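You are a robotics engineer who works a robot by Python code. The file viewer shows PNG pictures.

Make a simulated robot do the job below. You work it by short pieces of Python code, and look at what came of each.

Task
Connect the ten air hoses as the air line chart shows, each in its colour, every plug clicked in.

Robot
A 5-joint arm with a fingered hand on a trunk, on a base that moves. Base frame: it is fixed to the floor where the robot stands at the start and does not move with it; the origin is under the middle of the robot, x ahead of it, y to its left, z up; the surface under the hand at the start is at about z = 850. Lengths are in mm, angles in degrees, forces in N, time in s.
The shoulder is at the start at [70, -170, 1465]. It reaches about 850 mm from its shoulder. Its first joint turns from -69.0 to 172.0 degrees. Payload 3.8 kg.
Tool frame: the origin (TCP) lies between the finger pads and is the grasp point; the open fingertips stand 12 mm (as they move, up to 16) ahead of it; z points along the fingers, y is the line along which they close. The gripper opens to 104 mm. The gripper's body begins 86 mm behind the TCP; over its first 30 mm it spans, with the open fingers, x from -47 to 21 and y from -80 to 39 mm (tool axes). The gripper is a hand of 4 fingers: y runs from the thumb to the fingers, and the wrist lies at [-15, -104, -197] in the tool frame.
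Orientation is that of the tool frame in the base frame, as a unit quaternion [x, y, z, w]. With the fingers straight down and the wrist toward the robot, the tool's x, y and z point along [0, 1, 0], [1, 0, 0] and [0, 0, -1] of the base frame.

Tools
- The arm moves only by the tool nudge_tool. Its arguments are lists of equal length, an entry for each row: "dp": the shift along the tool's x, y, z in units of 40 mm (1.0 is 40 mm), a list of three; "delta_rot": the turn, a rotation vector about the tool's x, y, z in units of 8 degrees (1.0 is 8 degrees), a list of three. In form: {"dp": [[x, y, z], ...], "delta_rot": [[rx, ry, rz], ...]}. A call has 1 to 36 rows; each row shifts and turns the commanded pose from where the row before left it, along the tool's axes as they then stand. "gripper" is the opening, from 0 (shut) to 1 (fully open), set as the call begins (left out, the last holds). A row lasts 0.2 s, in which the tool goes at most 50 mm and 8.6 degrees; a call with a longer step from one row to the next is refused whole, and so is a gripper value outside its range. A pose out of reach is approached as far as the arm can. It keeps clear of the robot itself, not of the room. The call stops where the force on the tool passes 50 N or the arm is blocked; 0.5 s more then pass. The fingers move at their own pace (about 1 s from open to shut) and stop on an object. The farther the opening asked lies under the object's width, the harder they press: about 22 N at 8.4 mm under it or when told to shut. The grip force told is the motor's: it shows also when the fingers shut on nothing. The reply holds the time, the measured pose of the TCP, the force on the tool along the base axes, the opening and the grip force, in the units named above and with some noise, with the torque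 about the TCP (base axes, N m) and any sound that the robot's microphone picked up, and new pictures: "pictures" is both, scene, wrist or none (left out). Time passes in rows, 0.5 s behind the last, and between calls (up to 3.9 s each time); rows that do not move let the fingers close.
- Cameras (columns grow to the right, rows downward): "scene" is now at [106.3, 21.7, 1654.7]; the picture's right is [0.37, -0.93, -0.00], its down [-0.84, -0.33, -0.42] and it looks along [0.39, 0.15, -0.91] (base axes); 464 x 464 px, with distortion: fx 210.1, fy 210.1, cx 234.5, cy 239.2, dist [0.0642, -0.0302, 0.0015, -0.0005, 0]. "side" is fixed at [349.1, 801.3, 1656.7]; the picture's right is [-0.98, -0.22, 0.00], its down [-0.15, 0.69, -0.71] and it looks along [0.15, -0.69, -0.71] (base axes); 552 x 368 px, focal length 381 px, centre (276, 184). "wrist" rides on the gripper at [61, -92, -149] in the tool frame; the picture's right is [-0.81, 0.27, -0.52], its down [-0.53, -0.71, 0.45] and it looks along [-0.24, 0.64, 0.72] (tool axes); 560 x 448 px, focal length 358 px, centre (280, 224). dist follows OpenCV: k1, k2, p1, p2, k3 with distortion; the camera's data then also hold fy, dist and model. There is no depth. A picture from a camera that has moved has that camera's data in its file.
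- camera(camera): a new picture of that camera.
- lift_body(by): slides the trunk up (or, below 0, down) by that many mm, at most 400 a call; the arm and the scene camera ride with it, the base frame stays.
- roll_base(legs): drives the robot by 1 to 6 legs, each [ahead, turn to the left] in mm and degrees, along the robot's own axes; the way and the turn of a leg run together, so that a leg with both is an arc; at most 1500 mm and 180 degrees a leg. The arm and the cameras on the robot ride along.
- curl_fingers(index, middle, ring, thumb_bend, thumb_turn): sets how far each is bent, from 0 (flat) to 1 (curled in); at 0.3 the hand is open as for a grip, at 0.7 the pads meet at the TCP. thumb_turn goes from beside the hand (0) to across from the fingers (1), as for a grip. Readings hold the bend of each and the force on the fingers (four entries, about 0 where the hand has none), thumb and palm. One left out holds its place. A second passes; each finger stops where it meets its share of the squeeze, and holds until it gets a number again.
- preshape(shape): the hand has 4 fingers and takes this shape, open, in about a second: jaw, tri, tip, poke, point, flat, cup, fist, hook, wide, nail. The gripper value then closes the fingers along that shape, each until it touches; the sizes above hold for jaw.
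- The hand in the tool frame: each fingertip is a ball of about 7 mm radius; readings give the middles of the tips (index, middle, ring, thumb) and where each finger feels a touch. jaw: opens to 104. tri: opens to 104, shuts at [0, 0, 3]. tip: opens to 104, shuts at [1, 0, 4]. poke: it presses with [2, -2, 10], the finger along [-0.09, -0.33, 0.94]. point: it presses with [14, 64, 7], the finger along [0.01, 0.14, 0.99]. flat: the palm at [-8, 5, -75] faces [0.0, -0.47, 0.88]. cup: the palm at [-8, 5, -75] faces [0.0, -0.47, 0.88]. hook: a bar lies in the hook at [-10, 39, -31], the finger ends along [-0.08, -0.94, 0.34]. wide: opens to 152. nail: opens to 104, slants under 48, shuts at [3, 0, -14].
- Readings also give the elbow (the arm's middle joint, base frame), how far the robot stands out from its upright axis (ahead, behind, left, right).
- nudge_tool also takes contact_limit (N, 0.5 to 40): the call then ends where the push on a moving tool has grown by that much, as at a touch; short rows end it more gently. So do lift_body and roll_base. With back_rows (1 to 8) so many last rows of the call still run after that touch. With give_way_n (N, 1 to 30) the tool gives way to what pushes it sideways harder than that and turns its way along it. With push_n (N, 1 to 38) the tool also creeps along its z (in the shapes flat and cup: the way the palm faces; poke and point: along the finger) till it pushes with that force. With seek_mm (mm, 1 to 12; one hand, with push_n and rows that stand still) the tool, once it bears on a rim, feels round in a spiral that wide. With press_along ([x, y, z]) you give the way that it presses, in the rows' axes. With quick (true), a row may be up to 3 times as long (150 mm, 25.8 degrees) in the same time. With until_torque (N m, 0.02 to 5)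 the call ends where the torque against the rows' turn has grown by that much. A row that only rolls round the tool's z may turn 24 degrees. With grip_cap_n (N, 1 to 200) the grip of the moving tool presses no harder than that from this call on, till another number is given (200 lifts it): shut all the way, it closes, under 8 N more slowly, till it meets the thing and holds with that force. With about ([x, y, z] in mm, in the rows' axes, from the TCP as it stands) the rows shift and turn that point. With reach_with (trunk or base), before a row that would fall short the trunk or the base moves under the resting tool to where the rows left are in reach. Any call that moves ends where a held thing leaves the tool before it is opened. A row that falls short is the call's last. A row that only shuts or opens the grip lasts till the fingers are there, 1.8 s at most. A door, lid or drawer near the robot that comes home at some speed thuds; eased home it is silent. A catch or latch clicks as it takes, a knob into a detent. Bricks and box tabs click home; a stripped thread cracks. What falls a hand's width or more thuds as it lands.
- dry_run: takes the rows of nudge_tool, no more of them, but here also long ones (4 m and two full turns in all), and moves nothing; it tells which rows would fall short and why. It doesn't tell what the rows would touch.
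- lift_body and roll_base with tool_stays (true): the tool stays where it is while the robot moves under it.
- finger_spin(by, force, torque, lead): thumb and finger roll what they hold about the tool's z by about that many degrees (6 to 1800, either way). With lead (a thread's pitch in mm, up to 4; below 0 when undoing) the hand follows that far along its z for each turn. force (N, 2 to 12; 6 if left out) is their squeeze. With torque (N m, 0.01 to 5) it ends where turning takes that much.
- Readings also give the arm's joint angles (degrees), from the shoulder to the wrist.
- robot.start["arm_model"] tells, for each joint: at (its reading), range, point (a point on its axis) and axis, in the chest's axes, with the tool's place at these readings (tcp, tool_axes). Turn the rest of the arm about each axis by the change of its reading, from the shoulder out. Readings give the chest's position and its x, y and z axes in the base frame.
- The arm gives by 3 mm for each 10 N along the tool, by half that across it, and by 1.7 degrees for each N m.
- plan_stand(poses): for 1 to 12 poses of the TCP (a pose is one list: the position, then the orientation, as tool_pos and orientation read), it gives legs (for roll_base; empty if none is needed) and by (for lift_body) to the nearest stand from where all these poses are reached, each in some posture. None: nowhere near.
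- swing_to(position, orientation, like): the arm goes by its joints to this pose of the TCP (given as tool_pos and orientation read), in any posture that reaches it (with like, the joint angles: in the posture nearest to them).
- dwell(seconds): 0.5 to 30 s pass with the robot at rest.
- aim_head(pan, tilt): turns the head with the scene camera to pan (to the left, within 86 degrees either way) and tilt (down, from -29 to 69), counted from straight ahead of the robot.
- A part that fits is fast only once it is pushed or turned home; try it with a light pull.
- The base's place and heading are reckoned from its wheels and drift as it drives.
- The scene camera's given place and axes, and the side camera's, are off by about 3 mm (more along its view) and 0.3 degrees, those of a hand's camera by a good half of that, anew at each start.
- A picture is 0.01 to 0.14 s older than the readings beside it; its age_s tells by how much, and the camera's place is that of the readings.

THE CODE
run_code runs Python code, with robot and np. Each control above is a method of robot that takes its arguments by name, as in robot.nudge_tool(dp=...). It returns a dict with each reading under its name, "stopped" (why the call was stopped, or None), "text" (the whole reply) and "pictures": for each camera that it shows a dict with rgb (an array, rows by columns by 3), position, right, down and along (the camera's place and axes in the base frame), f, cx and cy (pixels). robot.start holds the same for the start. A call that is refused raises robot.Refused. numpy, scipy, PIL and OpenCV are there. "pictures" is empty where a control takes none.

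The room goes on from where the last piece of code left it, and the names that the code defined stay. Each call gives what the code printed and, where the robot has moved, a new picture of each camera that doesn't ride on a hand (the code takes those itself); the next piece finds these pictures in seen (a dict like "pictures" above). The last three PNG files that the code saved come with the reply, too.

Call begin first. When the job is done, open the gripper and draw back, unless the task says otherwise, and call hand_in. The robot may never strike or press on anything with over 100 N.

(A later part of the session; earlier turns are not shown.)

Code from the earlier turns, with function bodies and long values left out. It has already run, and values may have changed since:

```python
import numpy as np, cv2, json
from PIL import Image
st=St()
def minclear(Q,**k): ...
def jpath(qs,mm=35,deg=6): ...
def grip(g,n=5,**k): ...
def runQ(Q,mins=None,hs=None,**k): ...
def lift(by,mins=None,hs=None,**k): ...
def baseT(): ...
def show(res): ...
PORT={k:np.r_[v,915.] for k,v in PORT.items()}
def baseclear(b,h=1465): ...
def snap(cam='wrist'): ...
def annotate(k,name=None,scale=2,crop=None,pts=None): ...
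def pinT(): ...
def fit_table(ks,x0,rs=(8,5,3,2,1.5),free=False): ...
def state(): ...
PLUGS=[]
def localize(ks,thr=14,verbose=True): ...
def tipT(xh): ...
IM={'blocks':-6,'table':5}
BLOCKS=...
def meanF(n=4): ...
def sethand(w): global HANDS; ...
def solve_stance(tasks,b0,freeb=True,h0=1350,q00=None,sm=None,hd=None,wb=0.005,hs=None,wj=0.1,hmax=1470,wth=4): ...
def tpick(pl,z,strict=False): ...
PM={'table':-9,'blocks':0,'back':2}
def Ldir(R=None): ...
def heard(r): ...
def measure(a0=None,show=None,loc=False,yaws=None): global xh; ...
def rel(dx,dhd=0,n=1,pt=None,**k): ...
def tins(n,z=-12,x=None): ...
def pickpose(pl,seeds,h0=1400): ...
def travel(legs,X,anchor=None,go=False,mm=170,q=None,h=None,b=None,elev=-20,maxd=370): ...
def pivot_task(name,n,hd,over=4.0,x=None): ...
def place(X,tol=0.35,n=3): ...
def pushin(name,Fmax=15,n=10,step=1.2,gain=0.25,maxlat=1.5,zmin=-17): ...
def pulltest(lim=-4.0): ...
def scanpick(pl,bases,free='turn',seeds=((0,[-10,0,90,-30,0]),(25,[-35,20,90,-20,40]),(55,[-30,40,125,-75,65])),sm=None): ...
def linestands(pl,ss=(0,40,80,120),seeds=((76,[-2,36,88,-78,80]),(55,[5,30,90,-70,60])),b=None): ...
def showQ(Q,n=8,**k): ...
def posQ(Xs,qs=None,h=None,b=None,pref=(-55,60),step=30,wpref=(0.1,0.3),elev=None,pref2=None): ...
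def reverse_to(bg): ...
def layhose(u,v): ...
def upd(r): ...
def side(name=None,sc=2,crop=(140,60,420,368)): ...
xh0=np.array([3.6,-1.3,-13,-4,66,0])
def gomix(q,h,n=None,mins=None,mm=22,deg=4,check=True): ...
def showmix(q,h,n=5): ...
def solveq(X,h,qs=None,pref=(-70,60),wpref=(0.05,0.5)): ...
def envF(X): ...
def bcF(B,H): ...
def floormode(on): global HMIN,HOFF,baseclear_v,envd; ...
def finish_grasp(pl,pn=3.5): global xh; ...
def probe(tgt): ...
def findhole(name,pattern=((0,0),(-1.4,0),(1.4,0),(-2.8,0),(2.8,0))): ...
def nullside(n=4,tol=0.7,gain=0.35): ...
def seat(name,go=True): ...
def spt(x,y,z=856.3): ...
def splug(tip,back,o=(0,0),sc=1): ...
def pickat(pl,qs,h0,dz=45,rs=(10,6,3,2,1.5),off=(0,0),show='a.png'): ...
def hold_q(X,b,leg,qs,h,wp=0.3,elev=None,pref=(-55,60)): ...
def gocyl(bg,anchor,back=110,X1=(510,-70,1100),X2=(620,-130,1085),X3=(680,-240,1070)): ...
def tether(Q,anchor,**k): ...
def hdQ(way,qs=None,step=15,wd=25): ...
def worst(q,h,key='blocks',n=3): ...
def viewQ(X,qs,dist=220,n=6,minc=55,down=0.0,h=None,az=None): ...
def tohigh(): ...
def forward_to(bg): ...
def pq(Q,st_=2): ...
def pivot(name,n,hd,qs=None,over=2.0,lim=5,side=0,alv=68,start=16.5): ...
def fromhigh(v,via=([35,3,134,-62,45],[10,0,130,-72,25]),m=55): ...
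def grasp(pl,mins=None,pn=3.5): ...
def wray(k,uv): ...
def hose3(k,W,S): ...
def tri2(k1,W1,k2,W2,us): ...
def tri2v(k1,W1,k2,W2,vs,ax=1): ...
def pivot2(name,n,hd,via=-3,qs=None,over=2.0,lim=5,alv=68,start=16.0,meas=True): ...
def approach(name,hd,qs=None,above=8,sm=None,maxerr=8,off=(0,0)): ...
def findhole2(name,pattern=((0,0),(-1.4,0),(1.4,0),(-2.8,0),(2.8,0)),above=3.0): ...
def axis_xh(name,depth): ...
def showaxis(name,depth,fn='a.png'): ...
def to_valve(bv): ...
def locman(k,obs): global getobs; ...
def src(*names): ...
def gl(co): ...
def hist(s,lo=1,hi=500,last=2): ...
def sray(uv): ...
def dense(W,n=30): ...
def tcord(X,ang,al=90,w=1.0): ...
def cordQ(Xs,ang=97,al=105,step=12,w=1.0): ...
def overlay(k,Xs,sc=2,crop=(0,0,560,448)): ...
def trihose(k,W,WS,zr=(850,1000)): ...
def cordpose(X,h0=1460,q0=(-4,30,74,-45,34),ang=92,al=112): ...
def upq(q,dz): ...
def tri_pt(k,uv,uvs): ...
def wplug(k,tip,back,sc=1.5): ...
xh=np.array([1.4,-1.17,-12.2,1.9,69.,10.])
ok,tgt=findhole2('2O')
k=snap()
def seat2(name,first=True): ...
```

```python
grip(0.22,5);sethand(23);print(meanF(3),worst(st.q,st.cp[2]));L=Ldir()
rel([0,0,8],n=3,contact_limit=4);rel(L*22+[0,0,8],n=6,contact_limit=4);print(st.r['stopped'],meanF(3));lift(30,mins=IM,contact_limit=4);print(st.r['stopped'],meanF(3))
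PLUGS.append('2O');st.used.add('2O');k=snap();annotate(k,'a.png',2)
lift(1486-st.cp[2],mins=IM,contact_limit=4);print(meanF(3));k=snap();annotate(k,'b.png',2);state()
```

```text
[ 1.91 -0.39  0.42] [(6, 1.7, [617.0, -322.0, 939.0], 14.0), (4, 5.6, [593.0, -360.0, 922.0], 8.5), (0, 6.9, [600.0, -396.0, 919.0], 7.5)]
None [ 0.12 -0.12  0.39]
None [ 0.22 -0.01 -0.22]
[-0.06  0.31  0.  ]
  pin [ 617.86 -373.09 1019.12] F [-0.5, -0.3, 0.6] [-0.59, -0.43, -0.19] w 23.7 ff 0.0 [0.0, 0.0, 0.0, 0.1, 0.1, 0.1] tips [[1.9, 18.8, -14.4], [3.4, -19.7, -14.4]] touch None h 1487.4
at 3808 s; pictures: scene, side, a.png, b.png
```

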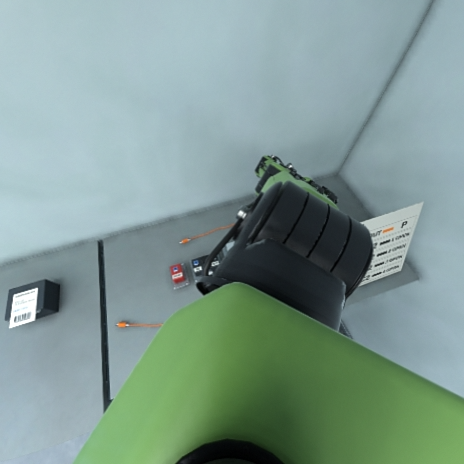

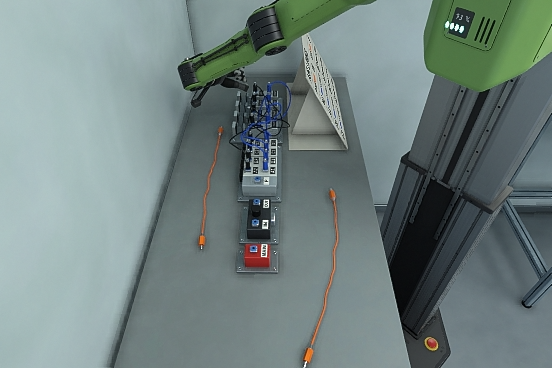

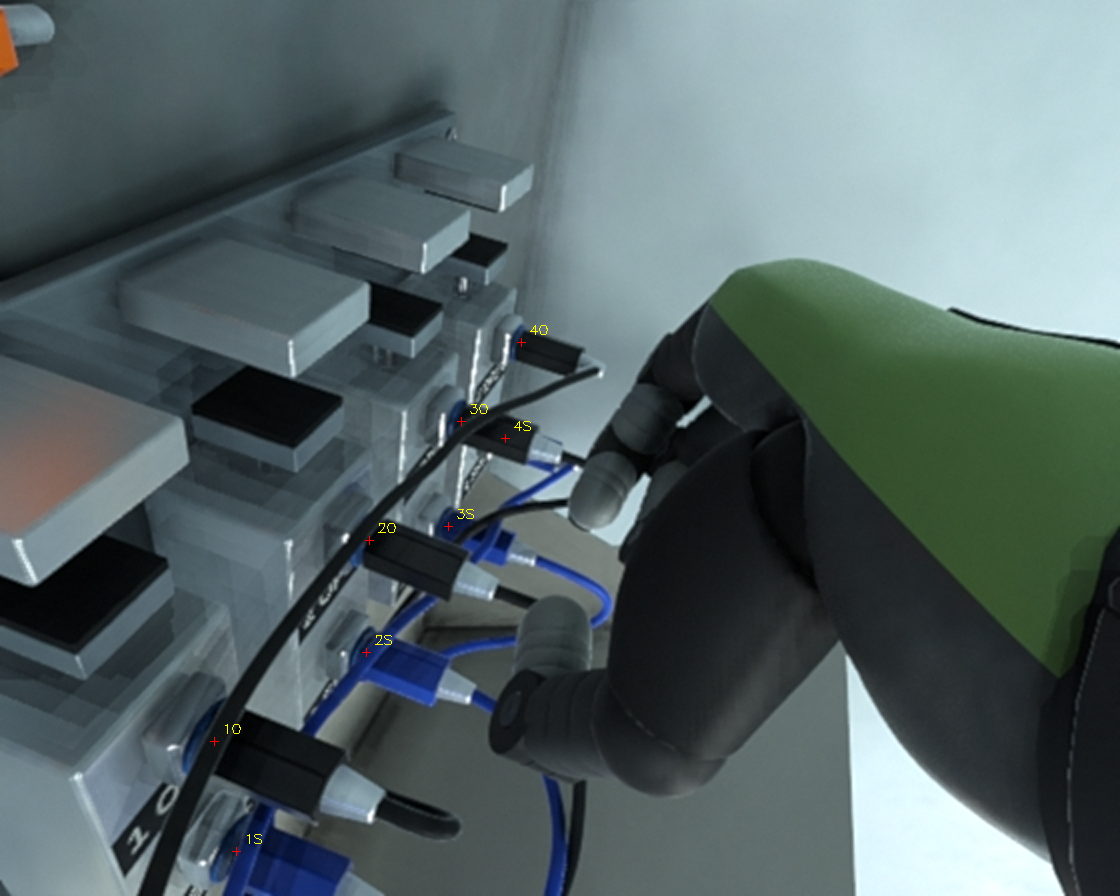

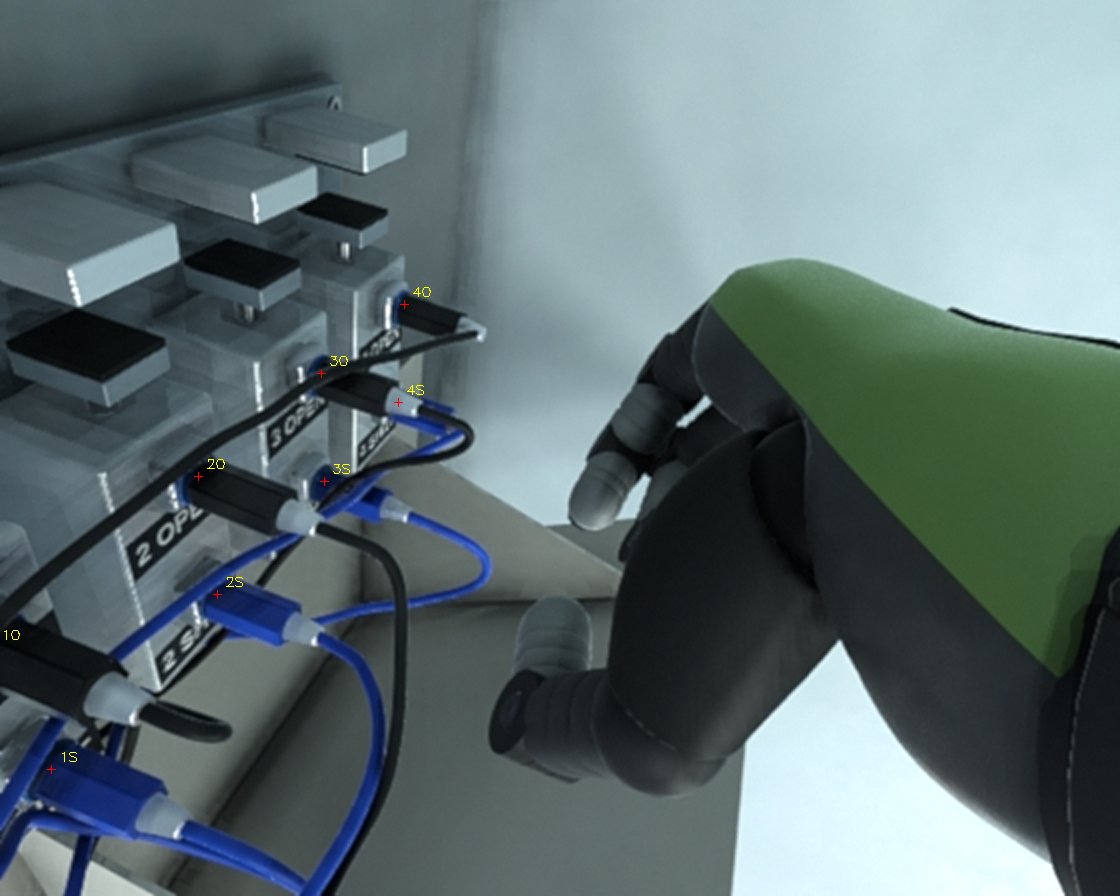

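```python
P_=jpath([st.q,[0,51,40,-103,56],[-10,53,58,-106,56],[-27,59,87,-105,56],[-42,74,120,-78,58]],25,5);print(minclear(P_));runQ(P_,contact_limit=5);print(meanF(3),pinT())
print(BLOCKS)
for nm in ('P','OUT','IN','MAIN'):
    for hd in (-44,-25,-5):
        r_=solve_stance([tins(nm)],[-178,215+PORT[nm][1]+91,45.5],True,1240,[[-25,76,88,-80,44]],hd=[hd],hmax=1455,sm={'blocks':8,'chart':42});o=r_[1][0];print(nm,hd,r_[0].round(),o['q'].round(),round(o['h']),round(o['err'],1),round(o['hd']),list(o['cl'].values()),baseclear(r_[0],o['h']).min().round())
plo=np.array([707,129,88.]);o=pickpose(plo,[[5,25,95,-70,45]],1350);print(o)
```

```text
{'table': 160, 'chart': 98, 'back': 55, 'right': 305, 'blocks': 67}
[ 0.21 -0.16  0.03] [ 701.9  -127.13 1100.57]
[([517, -525, 850], [616, -290, 900]), ([616, -525, 850], [686, -290, 903]), ([515, -239, 850], [636, -27, 900]), ([521, 22, 850], [583, 123, 900]), ([506, 55, 850], [523, 90, 897]), ([551, 58, 850], [579, 86, 930]), ([521, 168, 850], [583, 208, 900]), ([497, -550, 850], [700, -270, 859]), ([497, -255, 850], [645, 235, 859]), ([480, 600, 850], [720, 830, 940])]
P -44 [-178.  257.   46.] [-22.  75.  85. -78.  39.] 1216 0.3 -44 [50, 199, 231, 639, 8] 119.0
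P -25 [-187.  249.   41.] [-44.  95.  91. -63.  60.] 1205 0.6 -25 [50, 188, 242, 619, 7] 125.0
P -5 [-202.  244.   31.] [-18.  87.  95. -40.  26.] 1124 1.2 -6 [51, 145, 257, 539, 7] 44.0
OUT -44 [-178.  344.   46.] [-22.  75.  85. -79.  39.] 1218 0.3 -44 [50, 276, 233, 725, 8] 79.0
OUT -25 [-179.  342.   45.] [-38.  84.  88. -69.  54.] 1230 1.1 -33 [51, 273, 238, 716, 7] 81.0
OUT -5 [-231.  219.   52.] [-29.  82.  88. -67.  44.] 1209 3.3 -24 [53, 232, 243, 651, 5] 129.0
IN -44 [-178.  414.   46.] [-22.  75.  85. -79.  39.] 1218 0.3 -44 [50, 337, 233, 795, 8] 57.0
IN -25 [-217.  323.   49.] [-31.  83.  89. -69.  46.] 1208 0.5 -26 [50, 296, 244, 733, 7] 123.0
IN -5 [-199.  400.   33.] [-22.  90.  97. -49.  33.] 1127 2.5 -12 [50, 289, 254, 707, 6] 47.0
MAIN -44 [-178.  494.   46.] [-22.  75.  85. -79.  39.] 1218 0.3 -44 [50, 410, 234, 875, 8] 46.0
MAIN -25 [-188.  485.   40.] [-42.  94.  92. -63.  58.] 1201 0.6 -25 [50, 403, 244, 850, 7] 57.0
MAIN -5 [-202.  480.   31.] [-17.  86.  96. -41.  25.] 1124 1.2 -6 [51, 349, 259, 773, 7] 44.0
{'q': array([  6.22,  26.71, 116.13, -96.34,  48.23]), 'h': np.float64(1222.1268897309735), 'err': np.float64(0.20765191492675295), 'hd': np.float64(-1.6514308068866916), 'cl': {'table': -2, 'chart': 101, 'back': 89, 'right': 589, 'blocks': 8}}
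at 3823 s; pictures: scene, side
```

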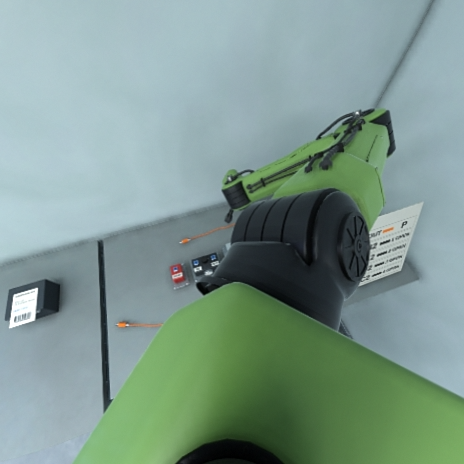

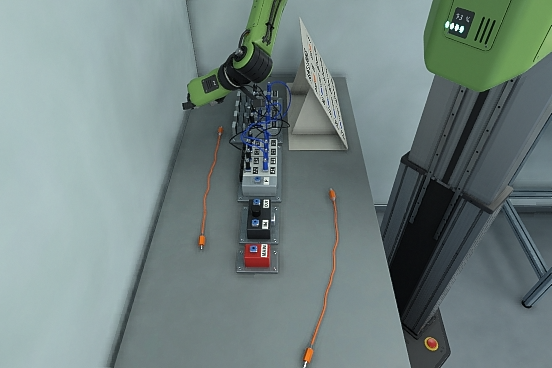

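```python
scanpick(plo,[baseT()[:2]],seeds=((43,[5,25,95,-70,45]),(50,[0,30,100,-75,55]),(35,[10,20,90,-60,35])),sm={'blocks':20})
for h0,qq in ((1420,[0,25,80,-50,45]),(1350,[3,27,100,-72,47])):
    r_=solve_stance([tpick(plo,857)],baseT(),False,h0,[qq],hmax=1440,sm={'blocks':15,'table':-9});o=r_[1][0];print(o)
```

```text
[125.  50.  51.] 3.7 [ -8.  33. 104. -76.  64.] 1332 1.9 -2 [-1, 66, 87, 562, 18] 54.0
[125.  50.  48.] 3.7 [ -2.  30. 109. -84.  57.] 1292 1.9 -2 [-1, 80, 87, 569, 18] 56.0
{'q': array([  5.28,  26.52, 115.15, -94.21,  48.51]), 'h': np.float64(1231.6184367117926), 'err': np.float64(0.6614450942626273), 'hd': np.float64(-0.904895575964779), 'cl': {'table': -1, 'chart': 102, 'back': 89, 'right': 586, 'blocks': 15}}
{'q': array([  5.28,  26.52, 115.15, -94.21,  48.51]), 'h': np.float64(1231.6184367324163), 'err': np.float64(0.6614450988891061), 'hd': np.float64(-0.9048955370829724), 'cl': {'table': -1, 'chart': 102, 'back': 89, 'right': 586, 'blocks': 15}}
at 3823 s; pictures: none, as the robot has not moved
```

```python
grip(0.23,3);sethand(24)
v=viewQ([600,130,890],[-5,30,110,-70,45],dist=270,minc=80);P_=jpath([st.q,[-30,55,125,-62,55],v],25,5);print(minclear(P_));runQ(P_);meanF(3);k=snap();localize([k]);annotate(k,'a.png',1.5);print(baseT())
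x,info,im=fit_table([k],plo,rs=(10,6,3,2,1.5));print(x,info['inl']);Image.fromarray(im).save('b.png')
r_=solve_stance([tpick(x[:3],857)],baseT(),False,1300,[[3,27,100,-72,47]],hmax=1440,sm={'blocks':15,'table':-9});o=r_[1][0];print(o);showmix(o['q'],o['h']+50,6)
```

```text
view [ -8.  22. 115. -92.  25.] cam [ 526.  144. 1149.] pin [ 609.   75. 1014.] 0.2 [150, 80, 178, 555, 82]
{'table': 150, 'chart': 49, 'back': 104, 'right': 391, 'blocks': 82}
localize n 3 shift [-0.61  1.13  0.08 -0.16] rms 0.08 dz -0.65
[124.32  50.89  43.11]
[703.01 130.6   96.22 856.3    0.01   0.45] 0.71
{'q': array([ -0.07,  24.22, 105.72, -76.85,  43.09]), 'h': np.float64(1306.514502277968), 'err': np.float64(1.4081652761810763), 'hd': np.float64(6.386660007169479), 'cl': {'table': -1, 'chart': 80, 'back': 92, 'right': 577, 'blocks': 14}}
[ -8.  22. 115. -92.  25.] 1487 [ 608.   75. 1013.] -11 [150, 81, 178, 555, 81]
[ -7.  22. 113. -90.  28.] 1465 [624.  85. 994.] -7 [131, 74, 165, 559, 65]
[ -6.  23. 112. -87.  31.] 1443 [640.  94. 975.] -4 [113, 70, 152, 563, 54]
[ -4.  23. 110. -84.  34.] 1422 [656. 103. 957.] -1 [96, 69, 139, 567, 48]
[ -3.  24. 109. -82.  37.] 1400 [671. 112. 940.] 2 [80, 69, 125, 570, 53]
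[ -1.  24. 107. -79.  40.] 1378 [687. 121. 923.] 4 [64, 72, 109, 574, 58]
[ -0.  24. 106. -77.  43.] 1357 [702. 129. 907.] 6 [49, 76, 94, 578, 49]
at 3828 s; pictures: scene, side, a.png, b.png
```

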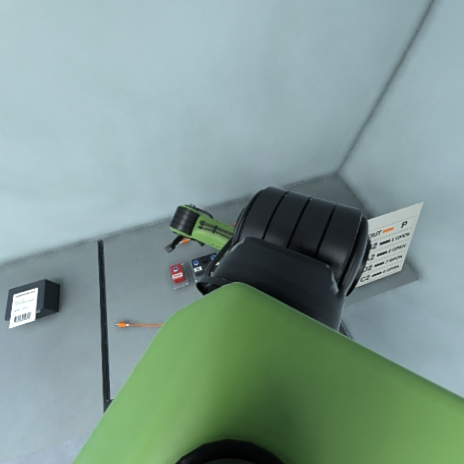

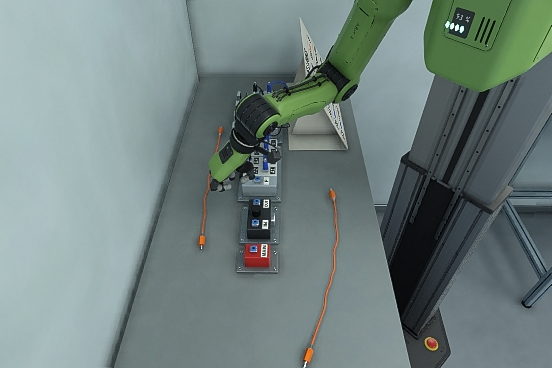

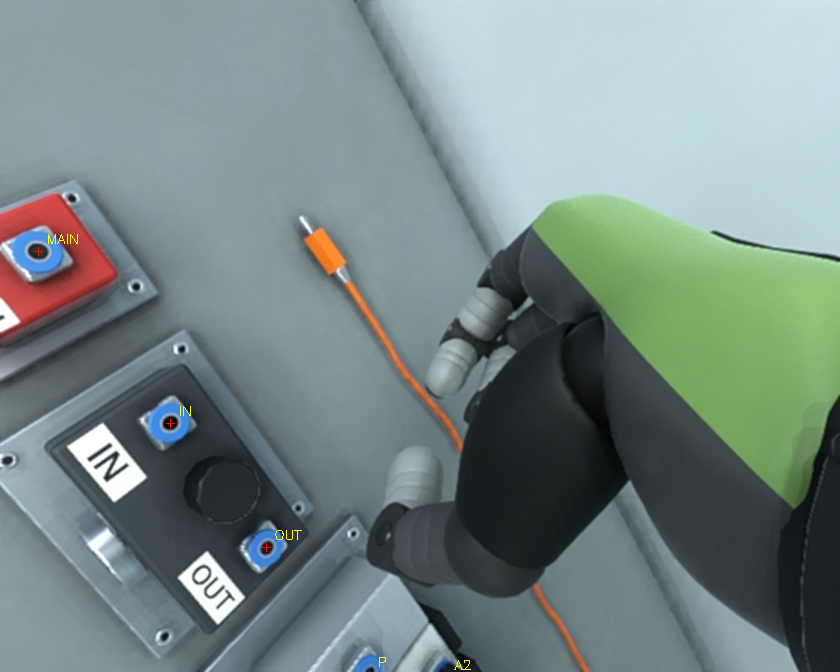

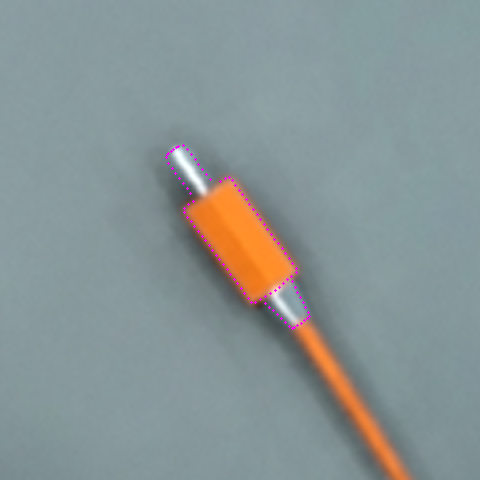

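```python
pl=x[:3].copy();grip(0.215,2);sethand(22);print(worst(o['q'],o['h']))
gomix(o['q'],o['h']+48,n=3,mins={'table':25,'blocks':30,'chart':30});meanF(3)
k=snap();x,info,im=fit_table([k],pl,rs=(8,5,3,2,1.5));print(x,info['inl']);Image.fromarray(im).save('a.png');side('b.png',5,(170,140,310,280));
```

```text
[(5, 12.4, [668.0, 125.0, 865.0], 11.0), (6, 21.0, [652.0, 122.0, 893.0], 14.0), (4, 31.0, [684.0, 127.0, 858.0], 8.5)]
[703.55 129.66  94.78 856.31   0.01  -0.36] 0.91
at 3837 s; pictures: scene, side, a.png, b.png
```

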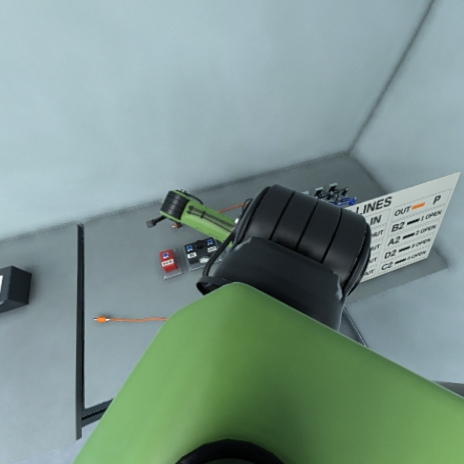

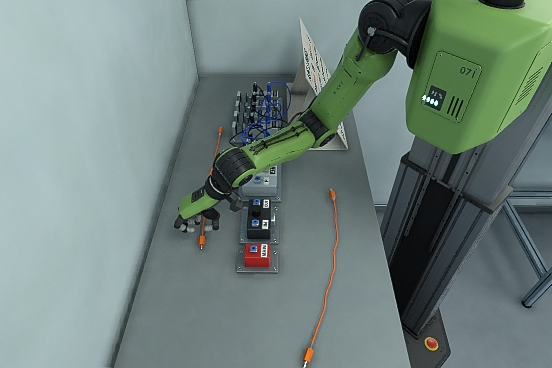

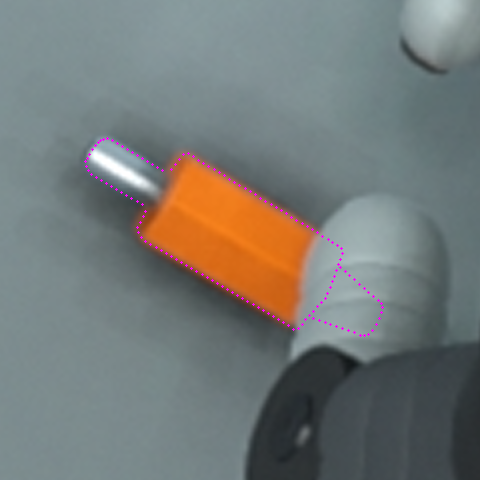

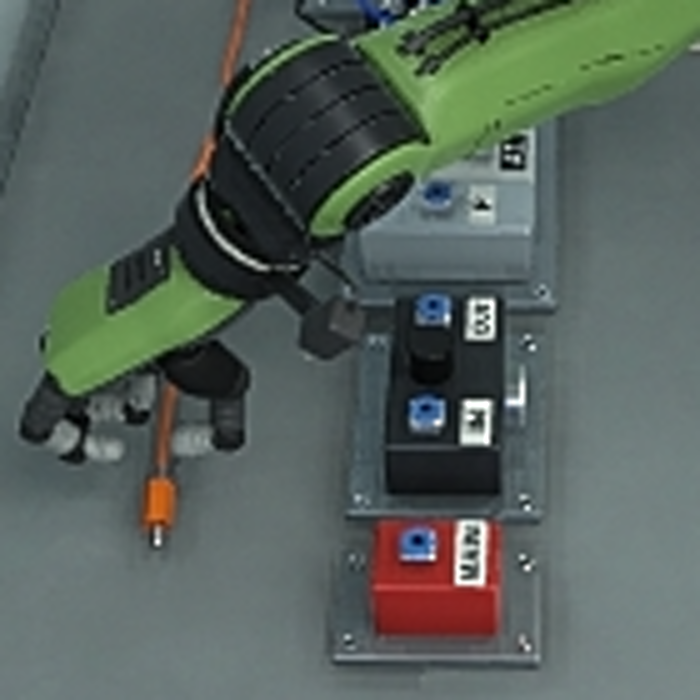

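```python
im=grasp(x[:3]);Image.fromarray(im).save('a.png');print(st.r['touch'])
```

```text
err [ 0.65 -0.14  0.28] {'al': 89.4, 'tilt': -0.4, 'yaw': 0.9}
  pin [704.1  128.72 856.12] F [0.5, 0.6, 2.3] None w 22.8 ff 0.1 [1.7, 0.0, 0.0, 0.1, 0.1, 0.0] tips [[2.5, 18.6, -14.0], [3.4, -19.7, -14.4]] touch [[6.2, 14.1, -7.2], None, None, None] h 1318.5
  pin [704.48 129.3  855.71] F [0.5, -0.2, 3.0] [0.63, -0.27, 3.54] w 11.6 ff 5.0 [6.7, 0.0, 0.0, 0.1, 4.6, 0.0] tips [[3.1, 11.4, -14.6], [3.4, -13.1, -16.1]] touch [[3.7, 10.0, -12.1], None, None, [3.8, -7.9, -14.1]] h 1318.5
  pin [704.65 129.54 867.83] F [-0.4, 0.1, -0.1] [-0.2, -0.19, -0.22] w 9.1 ff 10.3 [8.2, 0.1, 0.0, 0.1, 7.3, 0.1] tips [[2.6, 9.3, -14.0], [2.3, -14.6, -15.0]] touch [[2.1, 6.3, -14.1], None, None, [3.2, -9.1, -12.3]] h 1330.1
[  3.51  -0.87 -11.54  -2.93  92.71  49.48] 0.93
[[3.2, 6.6, -13.9], None, None, [2.9, -9.1, -12.2]]
at 3848 s; pictures: scene, side, a.png
```

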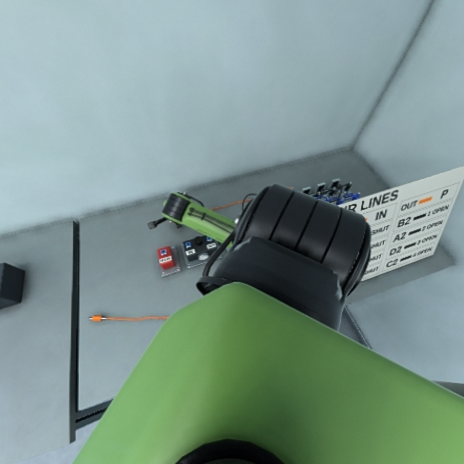

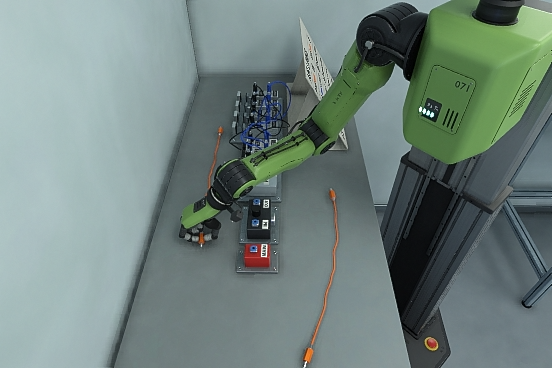

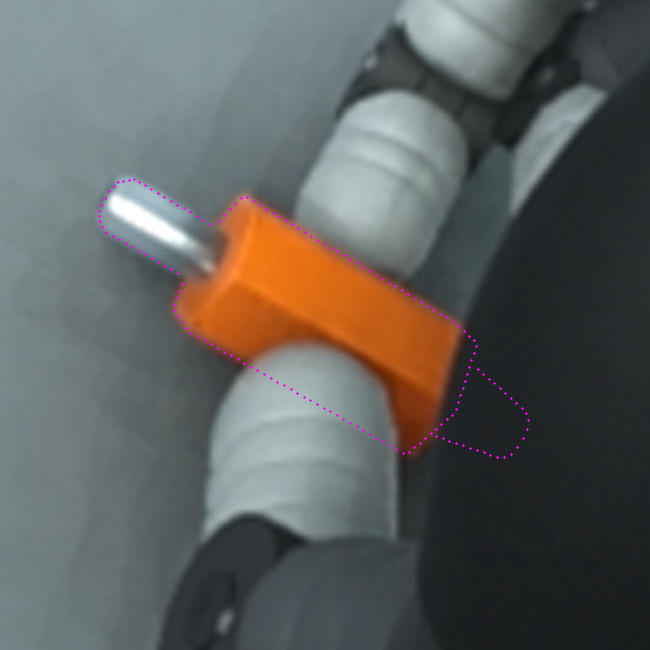

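```python
lift(60,mins=PM);sethand(10);rel([22,10,0],n=4);lift(1485-st.cp[2],mins=PM)
Q=posQ([(738,200,1080),(735,330,1160),(715,500,1195)],pref=(-52,55));print(minclear(Q),Q[-1].round())
runQ(jpath(list(Q),22,5),contact_limit=3);state();im1=side(None,2.5,(120,100,400,368))
q_,b_=travel([[-125.,0]],(640,515,1200));q_,b_=travel([[-120.,0]],(560,485,1200),q=q_,b=b_);print(b_);Image.fromarray(im1).save('a.png')
```

```text
{'table': 161, 'chart': 101, 'back': 65, 'right': 596, 'blocks': 151} [ 34.  -6.  78. -52.  55.]
  pin [ 713.82  500.31 1198.36] F [0.0, 0.3, -0.2] None w 9.2 ff 10.0 [8.3, 0.1, 0.0, 0.1, 7.7, 0.1] tips [[3.9, 10.1, -14.3], [2.9, -13.7, -14.3]] touch [[3.4, 5.8, -13.7], None, None, [3.5, -7.8, -13.3]] h 1482.7
[-125.    0.] [ 64.  -8.  36. -73.  59.] [ 703.  546. 1199.] [ 612.  460. 1199.] clr 80 tether 0 base 56
[-120.    0.] [ 65.  -8.  29. -52.  59.] [ 640.  494. 1199.] [ 552.  412. 1199.] clr 150 tether 0 base 162
[ -54.53 -116.55   43.11]
at 3872 s; pictures: scene, side, a.png
```

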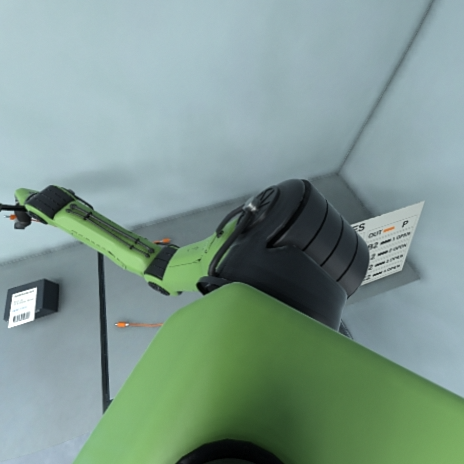

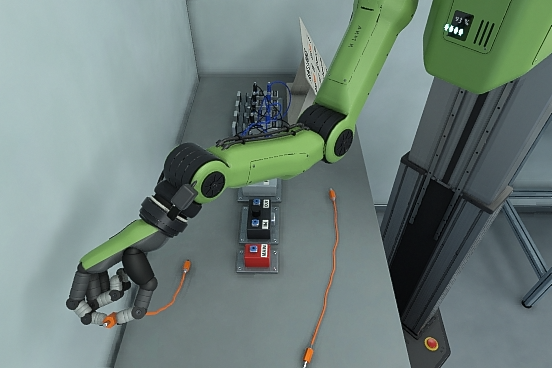

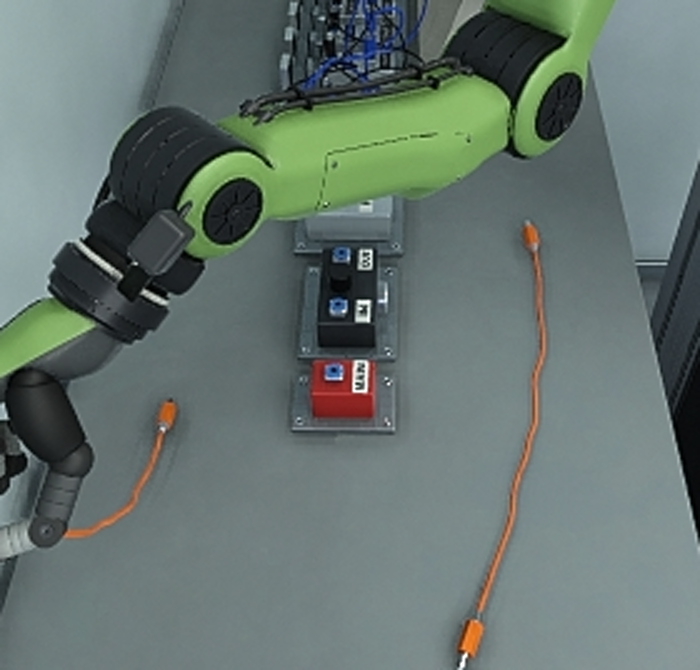

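```python
travel([[0,4.5]],(700,540,1205),go=True)
travel([[-125.,0]],(640,540,1205),go=True);im1=side(None,2.2,(80,100,400,368))
travel([[-115.,0]],(560,495,1205),go=True);im2=side(None,2.2,(80,100,400,368));Image.fromarray(np.hstack([im1,im2])).save('a.png')
res=solve_stance([tins('P'),pivot_task('P',(0,1),-44,x=xh0),tins('OUT'),pivot_task('OUT',(0,1),-44,x=xh0)],[-180,280,45.5],True,1240,[[-22,75,85,-78,39]]*4,hd=[-44]*4,sm={'blocks':8,'chart':42});show(res)
```

```text
base [125.09  51.88  47.51] {'pin': [679.7, 561.1, 1204.1], 'elev': 21, 'azim': 97, 'hd': 55} [8.1, 7.7] 9.2
  base [ 44.32 -39.28  47.61] {'pin': [600.8, 498.1, 1201.5], 'elev': 19, 'azim': 97, 'hd': 57} [8.1, 7.8] 9.2
  base [ -34.44 -126.21   47.71] {'pin': [522.6, 449.9, 1203.0], 'elev': 10, 'azim': 98, 'hd': 59} [8.1, 7.7] 9.2
base [-178.32  282.01   47.2 ] cost 3.3 [106.56 682.01 364.91 693.83 385.  ]
    q [-28.  75.  79. -73.  46.] h 1247 err 1.3 hd -44 [51, 201, 234, 668, 7]
    q [-29.  75.  77. -70.  41.] h 1255 err 0.0 hd -44 [54, 191, 234, 667, 12]
    q [-15.  74.  92. -88.  33.] h 1186 err 1.3 hd -44 [51, 225, 237, 684, 7]
    q [-17.  74.  90. -86.  29.] h 1201 err 0.3 hd -44 [55, 228, 237, 682, 8]
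at 3883 s; pictures: scene, side, a.png
```

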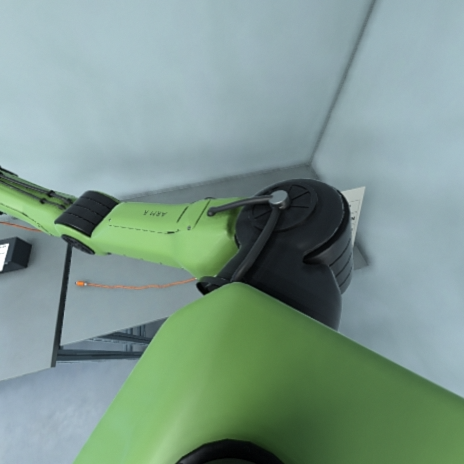

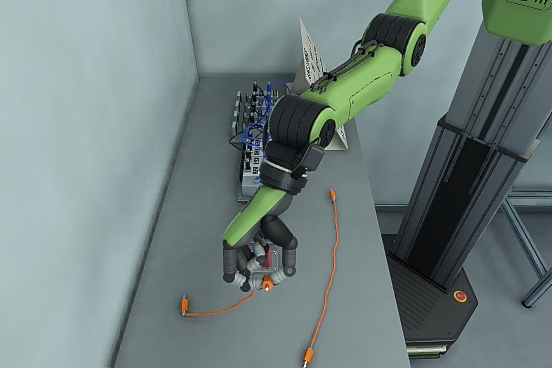

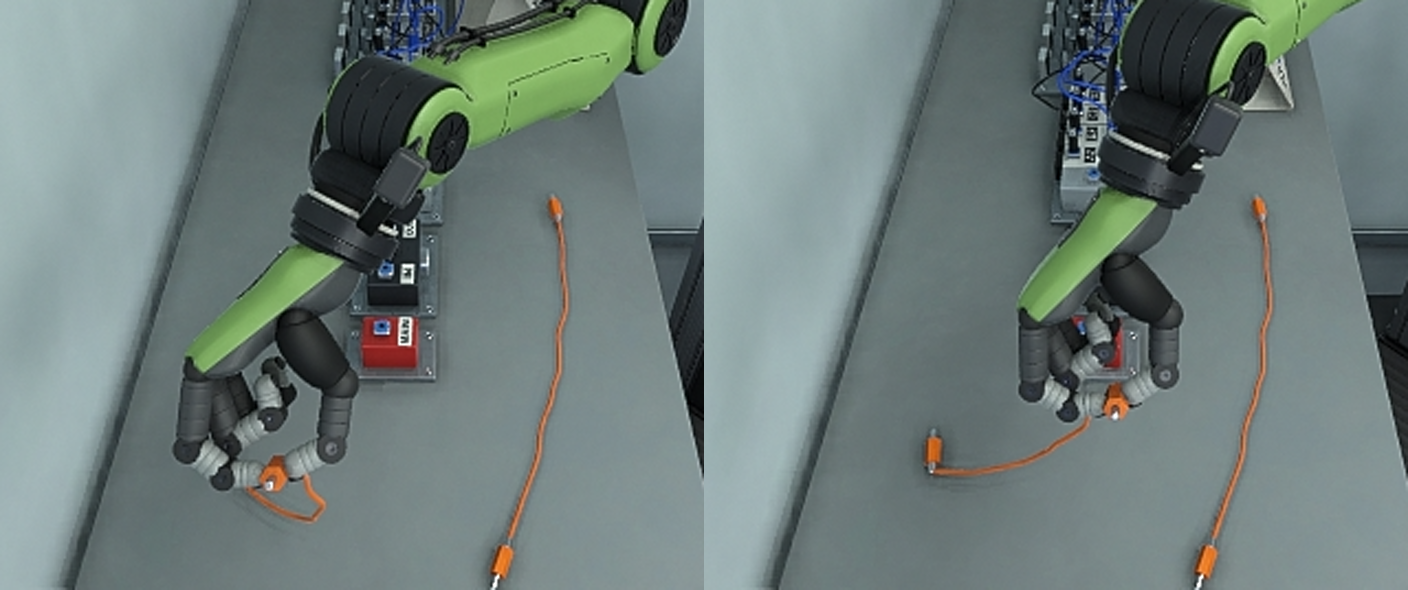

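```python
to_valve([-180,272,47.0])
for p_ in ([450,120,70.],[450,140,65.],[445,100,75.]):
    o=pickpose(np.array(p_),[[-10,37,80,-60,78],[-20,45,100,-80,85]],1400);print(p_,o['q'].round(),round(o['h']),round(o['err'],1),o['cl'])
```

```text
base [ -35.62 -121.66   63.01] {'pin': [415.4, 438.4, 1193.8], 'elev': 20, 'azim': 110, 'hd': 62} [7.9, 7.6] 9.0
  base [ -32.65 -120.83   78.31] {'pin': [340.1, 402.1, 1195.0], 'elev': 9, 'azim': 129, 'hd': 67} [7.4, 7.1] 9.0
  base [ -35.51 -119.14   93.91] {'pin': [278.4, 366.0, 1188.8], 'elev': -28, 'azim': 160, 'hd': 83} [7.1, 6.9] 9.0
  base [ -38.04 -125.92  110.31] {'pin': [296.8, 308.9, 1153.4], 'elev': -76, 'azim': -159, 'hd': 51} [6.9, 7.0] 8.4
  base [-85.98   9.08 110.51] {'pin': [325.5, 289.7, 1120.7], 'elev': -64, 'azim': -88, 'hd': 21} [7.6, 8.1] 6.9
  base [-134.8   143.72  110.11] {'pin': [338.1, 246.2, 1063.3], 'elev': -36, 'azim': -95, 'hd': -14} [9.2, 8.5] 7.0
  base [-184.33  272.71  110.61] {'pin': [361.9, 187.4, 1067.8], 'elev': -30, 'azim': -102, 'hd': -37} [8.5, 8.0] 7.0
  base [-183.23  274.45   46.81] {'pin': [337.7, 27.7, 1095.4], 'elev': -79, 'azim': -167, 'hd': -42} [8.5, 7.7] 6.6
  pin [ 337.69   27.67 1095.41] F [0.0, -0.2, -1.0] None w 6.6 ff 9.8 [8.5, 0.0, 0.1, 0.1, 7.7, 0.0] tips [[4.0, 9.4, -13.9], [2.4, -13.2, -15.4]] touch [[1.0, 5.5, -8.7], None, None, [4.5, -9.1, -12.2]] h 1483.1
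[450, 120, 70.0] [-13.  40.  72. -52.  80.] 1440 8.4 {'table': -3, 'chart': 309, 'back': 353, 'right': 722, 'blocks': 11}
[450, 140, 65.0] [-11.  39.  73. -55.  83.] 1440 4.2 {'table': -2, 'chart': 326, 'back': 354, 'right': 733, 'blocks': 11}
[445, 100, 75.0] [-17.  42.  73. -48.  78.] 1440 11.4 {'table': -4, 'chart': 292, 'back': 358, 'right': 705, 'blocks': 12}
at 3933 s; pictures: scene, side, a.png
```

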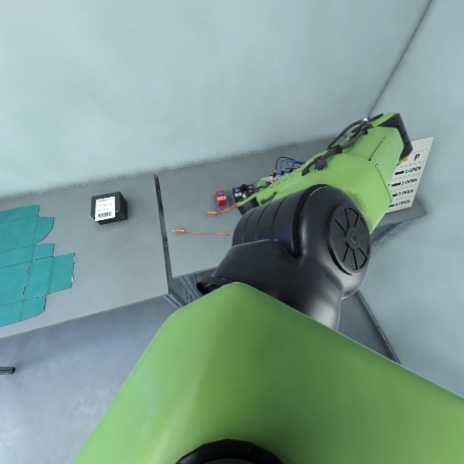

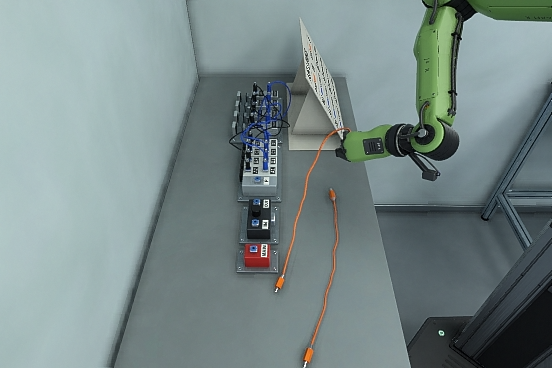

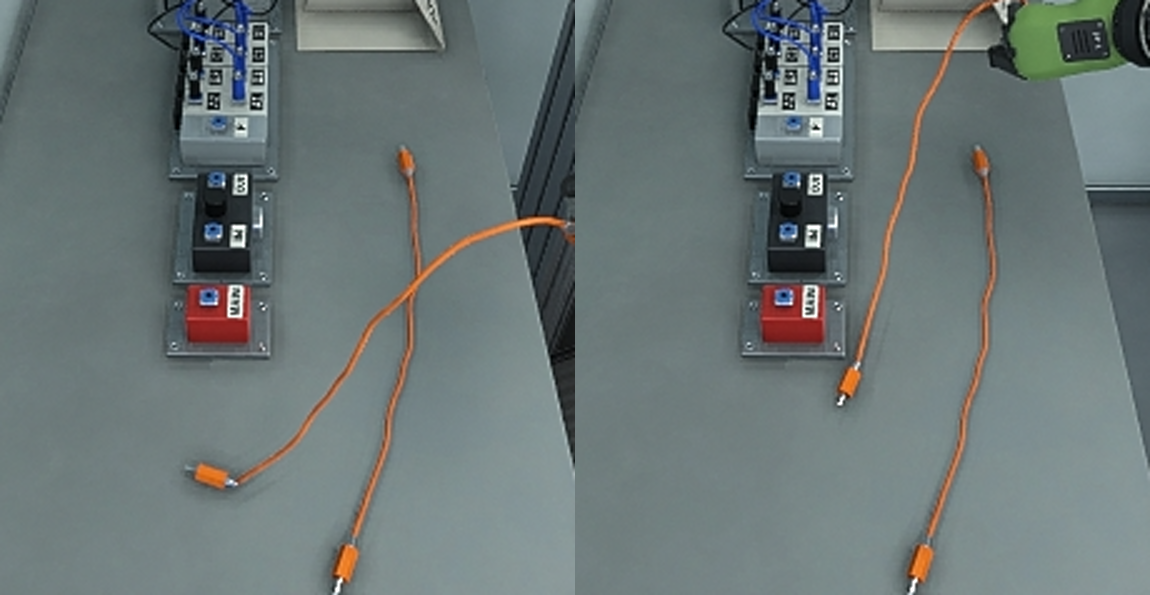

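```python
Q=posQ([(300,0,1100),(272,-45,1105)],pref=(-104,45));print(minclear(Q),Q[-1].round());runQ(jpath(list(Q),20,5));state()
side('a.png',4,(220,110,380,320));k,im=measure(a0=[80,92,102],yaws=[-5,2],show='b.png')
```

```text
{'table': 224, 'chart': 216, 'back': 466, 'right': 610, 'blocks': 227} [ -58.   67.  121. -108.   39.]
  pin [ 272.05  -45.72 1103.09] F [0.1, -0.4, -0.3] None w 6.5 ff 9.9 [8.4, 0.0, 0.0, 0.0, 7.8, 0.0] tips [[4.0, 9.4, -13.9], [2.4, -13.2, -15.4]] touch [[1.0, 5.8, -8.7], None, None, [4.1, -8.5, -11.4]] h 1482.3
  xh [ 4.04 -1.55 -8.46 -1.49 81.72 61.74] inl 0.9 151 [ 0.02 -0.28] tip [28.77 -2.2  -4.86]
at 3936 s; pictures: scene, side, a.png, b.png
```

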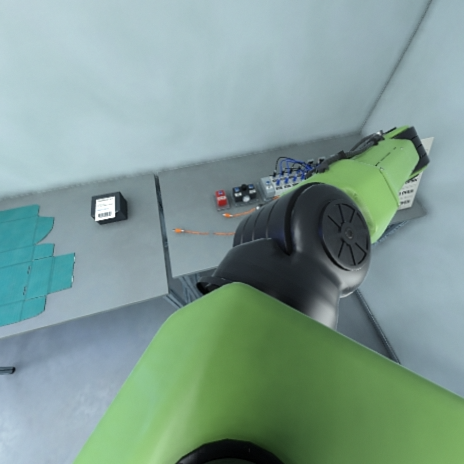

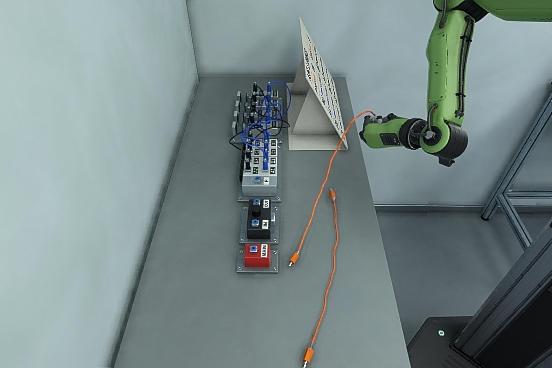

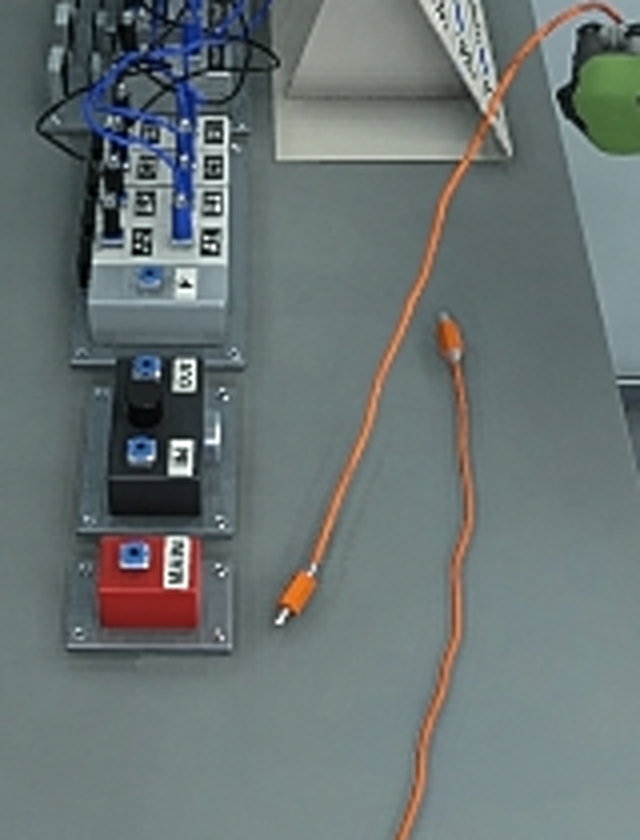

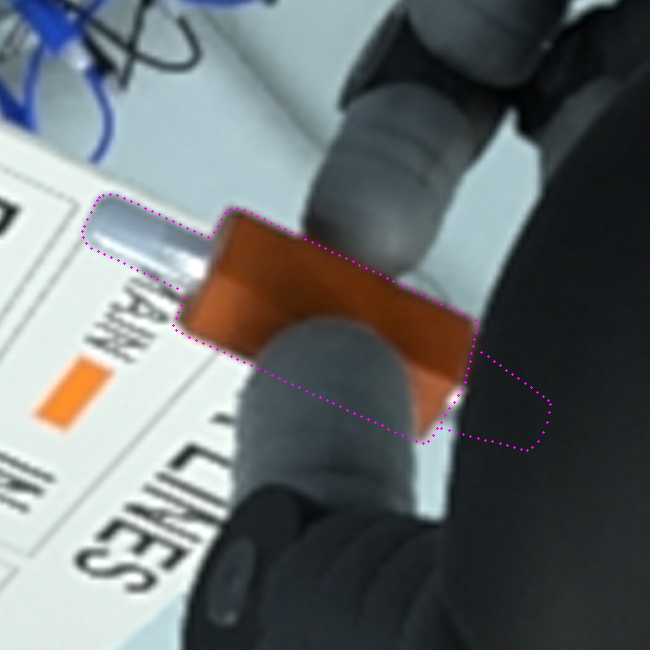

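```python
pl=splug((278,625),(317,567),(220,110),4);print(pl);sethand(22)
for d_ in ([0,0,0],[-12,-18,0]):
    o=pickpose(pl+d_,[[-10,37,80,-60,78]],1400);print(pl+d_,o['q'].round(),round(o['h']),round(o['err'],1),o['cl'],worst(o['q'],o['h'],n=2))
sethand(10)
```

```text
[466.1  179.73  59.76]
[466.1  179.73  59.76] [ -5.  37.  73. -62.  83.] 1424 1.0 {'table': -1, 'chart': 348, 'back': 337, 'right': 759, 'blocks': -1} [(1, 0.2, [490.0, 163.0, 864.0], 8.0), (2, 10.0, [504.0, 157.0, 879.0], 9.5)]
[454.1  161.73  59.76] [ -8.  37.  73. -59.  85.] 1437 0.0 {'table': -1, 'chart': 343, 'back': 348, 'right': 748, 'blocks': 9} [(2, 9.8, [493.0, 139.0, 878.0], 9.5), (1, 10.5, [479.0, 145.0, 863.0], 8.0)]
at 3936 s; pictures: none, as the robot has not moved
```

```python
Q=posQ([(260,-62,1105)],pref=(-106,45));print(minclear(Q),Q[-1].round());runQ(jpath(list(Q),20,5));state()
im1=side(None,4,(220,110,380,320))
res=solve_stance([pivot_task('P',(0,1),-44)],baseT(),False,1240,[[-25,75,80,-75,40]],hd=[-44],sm={'blocks':8,'chart':42});show(res);o=res[1][0]
gomix(o['q'],o['h']+60,n=7);meanF(3);k,im=measure();localize([k]);print(baseT())
im2=side(None,4,(220,110,380,320));Image.fromarray(np.hstack([im1,im2])).save('a.png');annotate(k,'b.png',1.5);state()
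```

```text
{'table': 221, 'chart': 206, 'back': 521, 'right': 605, 'blocks': 266} [ -61.   67.  120. -108.   37.]
  pin [ 261.17  -62.38 1104.91] F [0.0, -0.8, -0.1] None w 7.0 ff 10.4 [9.1, 0.0, 0.1, 0.0, 8.4, 0.0] tips [[4.0, 9.4, -13.9], [3.9, -12.8, -14.6]] touch [[2.5, 5.0, -9.3], None, None, [2.7, -7.5, -12.4]] h 1482.3
base [-183.25  274.35   46.91] cost 0.0 [114.65 674.35 370.42 691.61 385.  ]
    q [-26.  75.  79. -72.  38.] h 1246 err 0.0 hd -44 [56, 196, 235, 661, 14]
  xh [ 4.28 -1.43 -8.24 -0.56 81.45 57.78] inl 0.94 143 [ 0.02 -0.28] tip [29.   -1.68 -4.52]
localize: too few 1
[-183.25  274.35   46.91]
  pin [565.78 -57.47 990.47] F [0.7, 0.6, -0.4] [0.13, -0.03, -0.27] w 6.7 ff 10.0 [8.7, 0.0, 0.1, 0.1, 8.5, 0.1] tips [[5.3, 9.6, -13.9], [3.8, -13.4, -15.1]] touch [[5.1, 5.4, -8.4], None, None, [3.4, -8.1, -10.9]] h 1304.6
at 3953 s; pictures: scene, side, a.png, b.png
```

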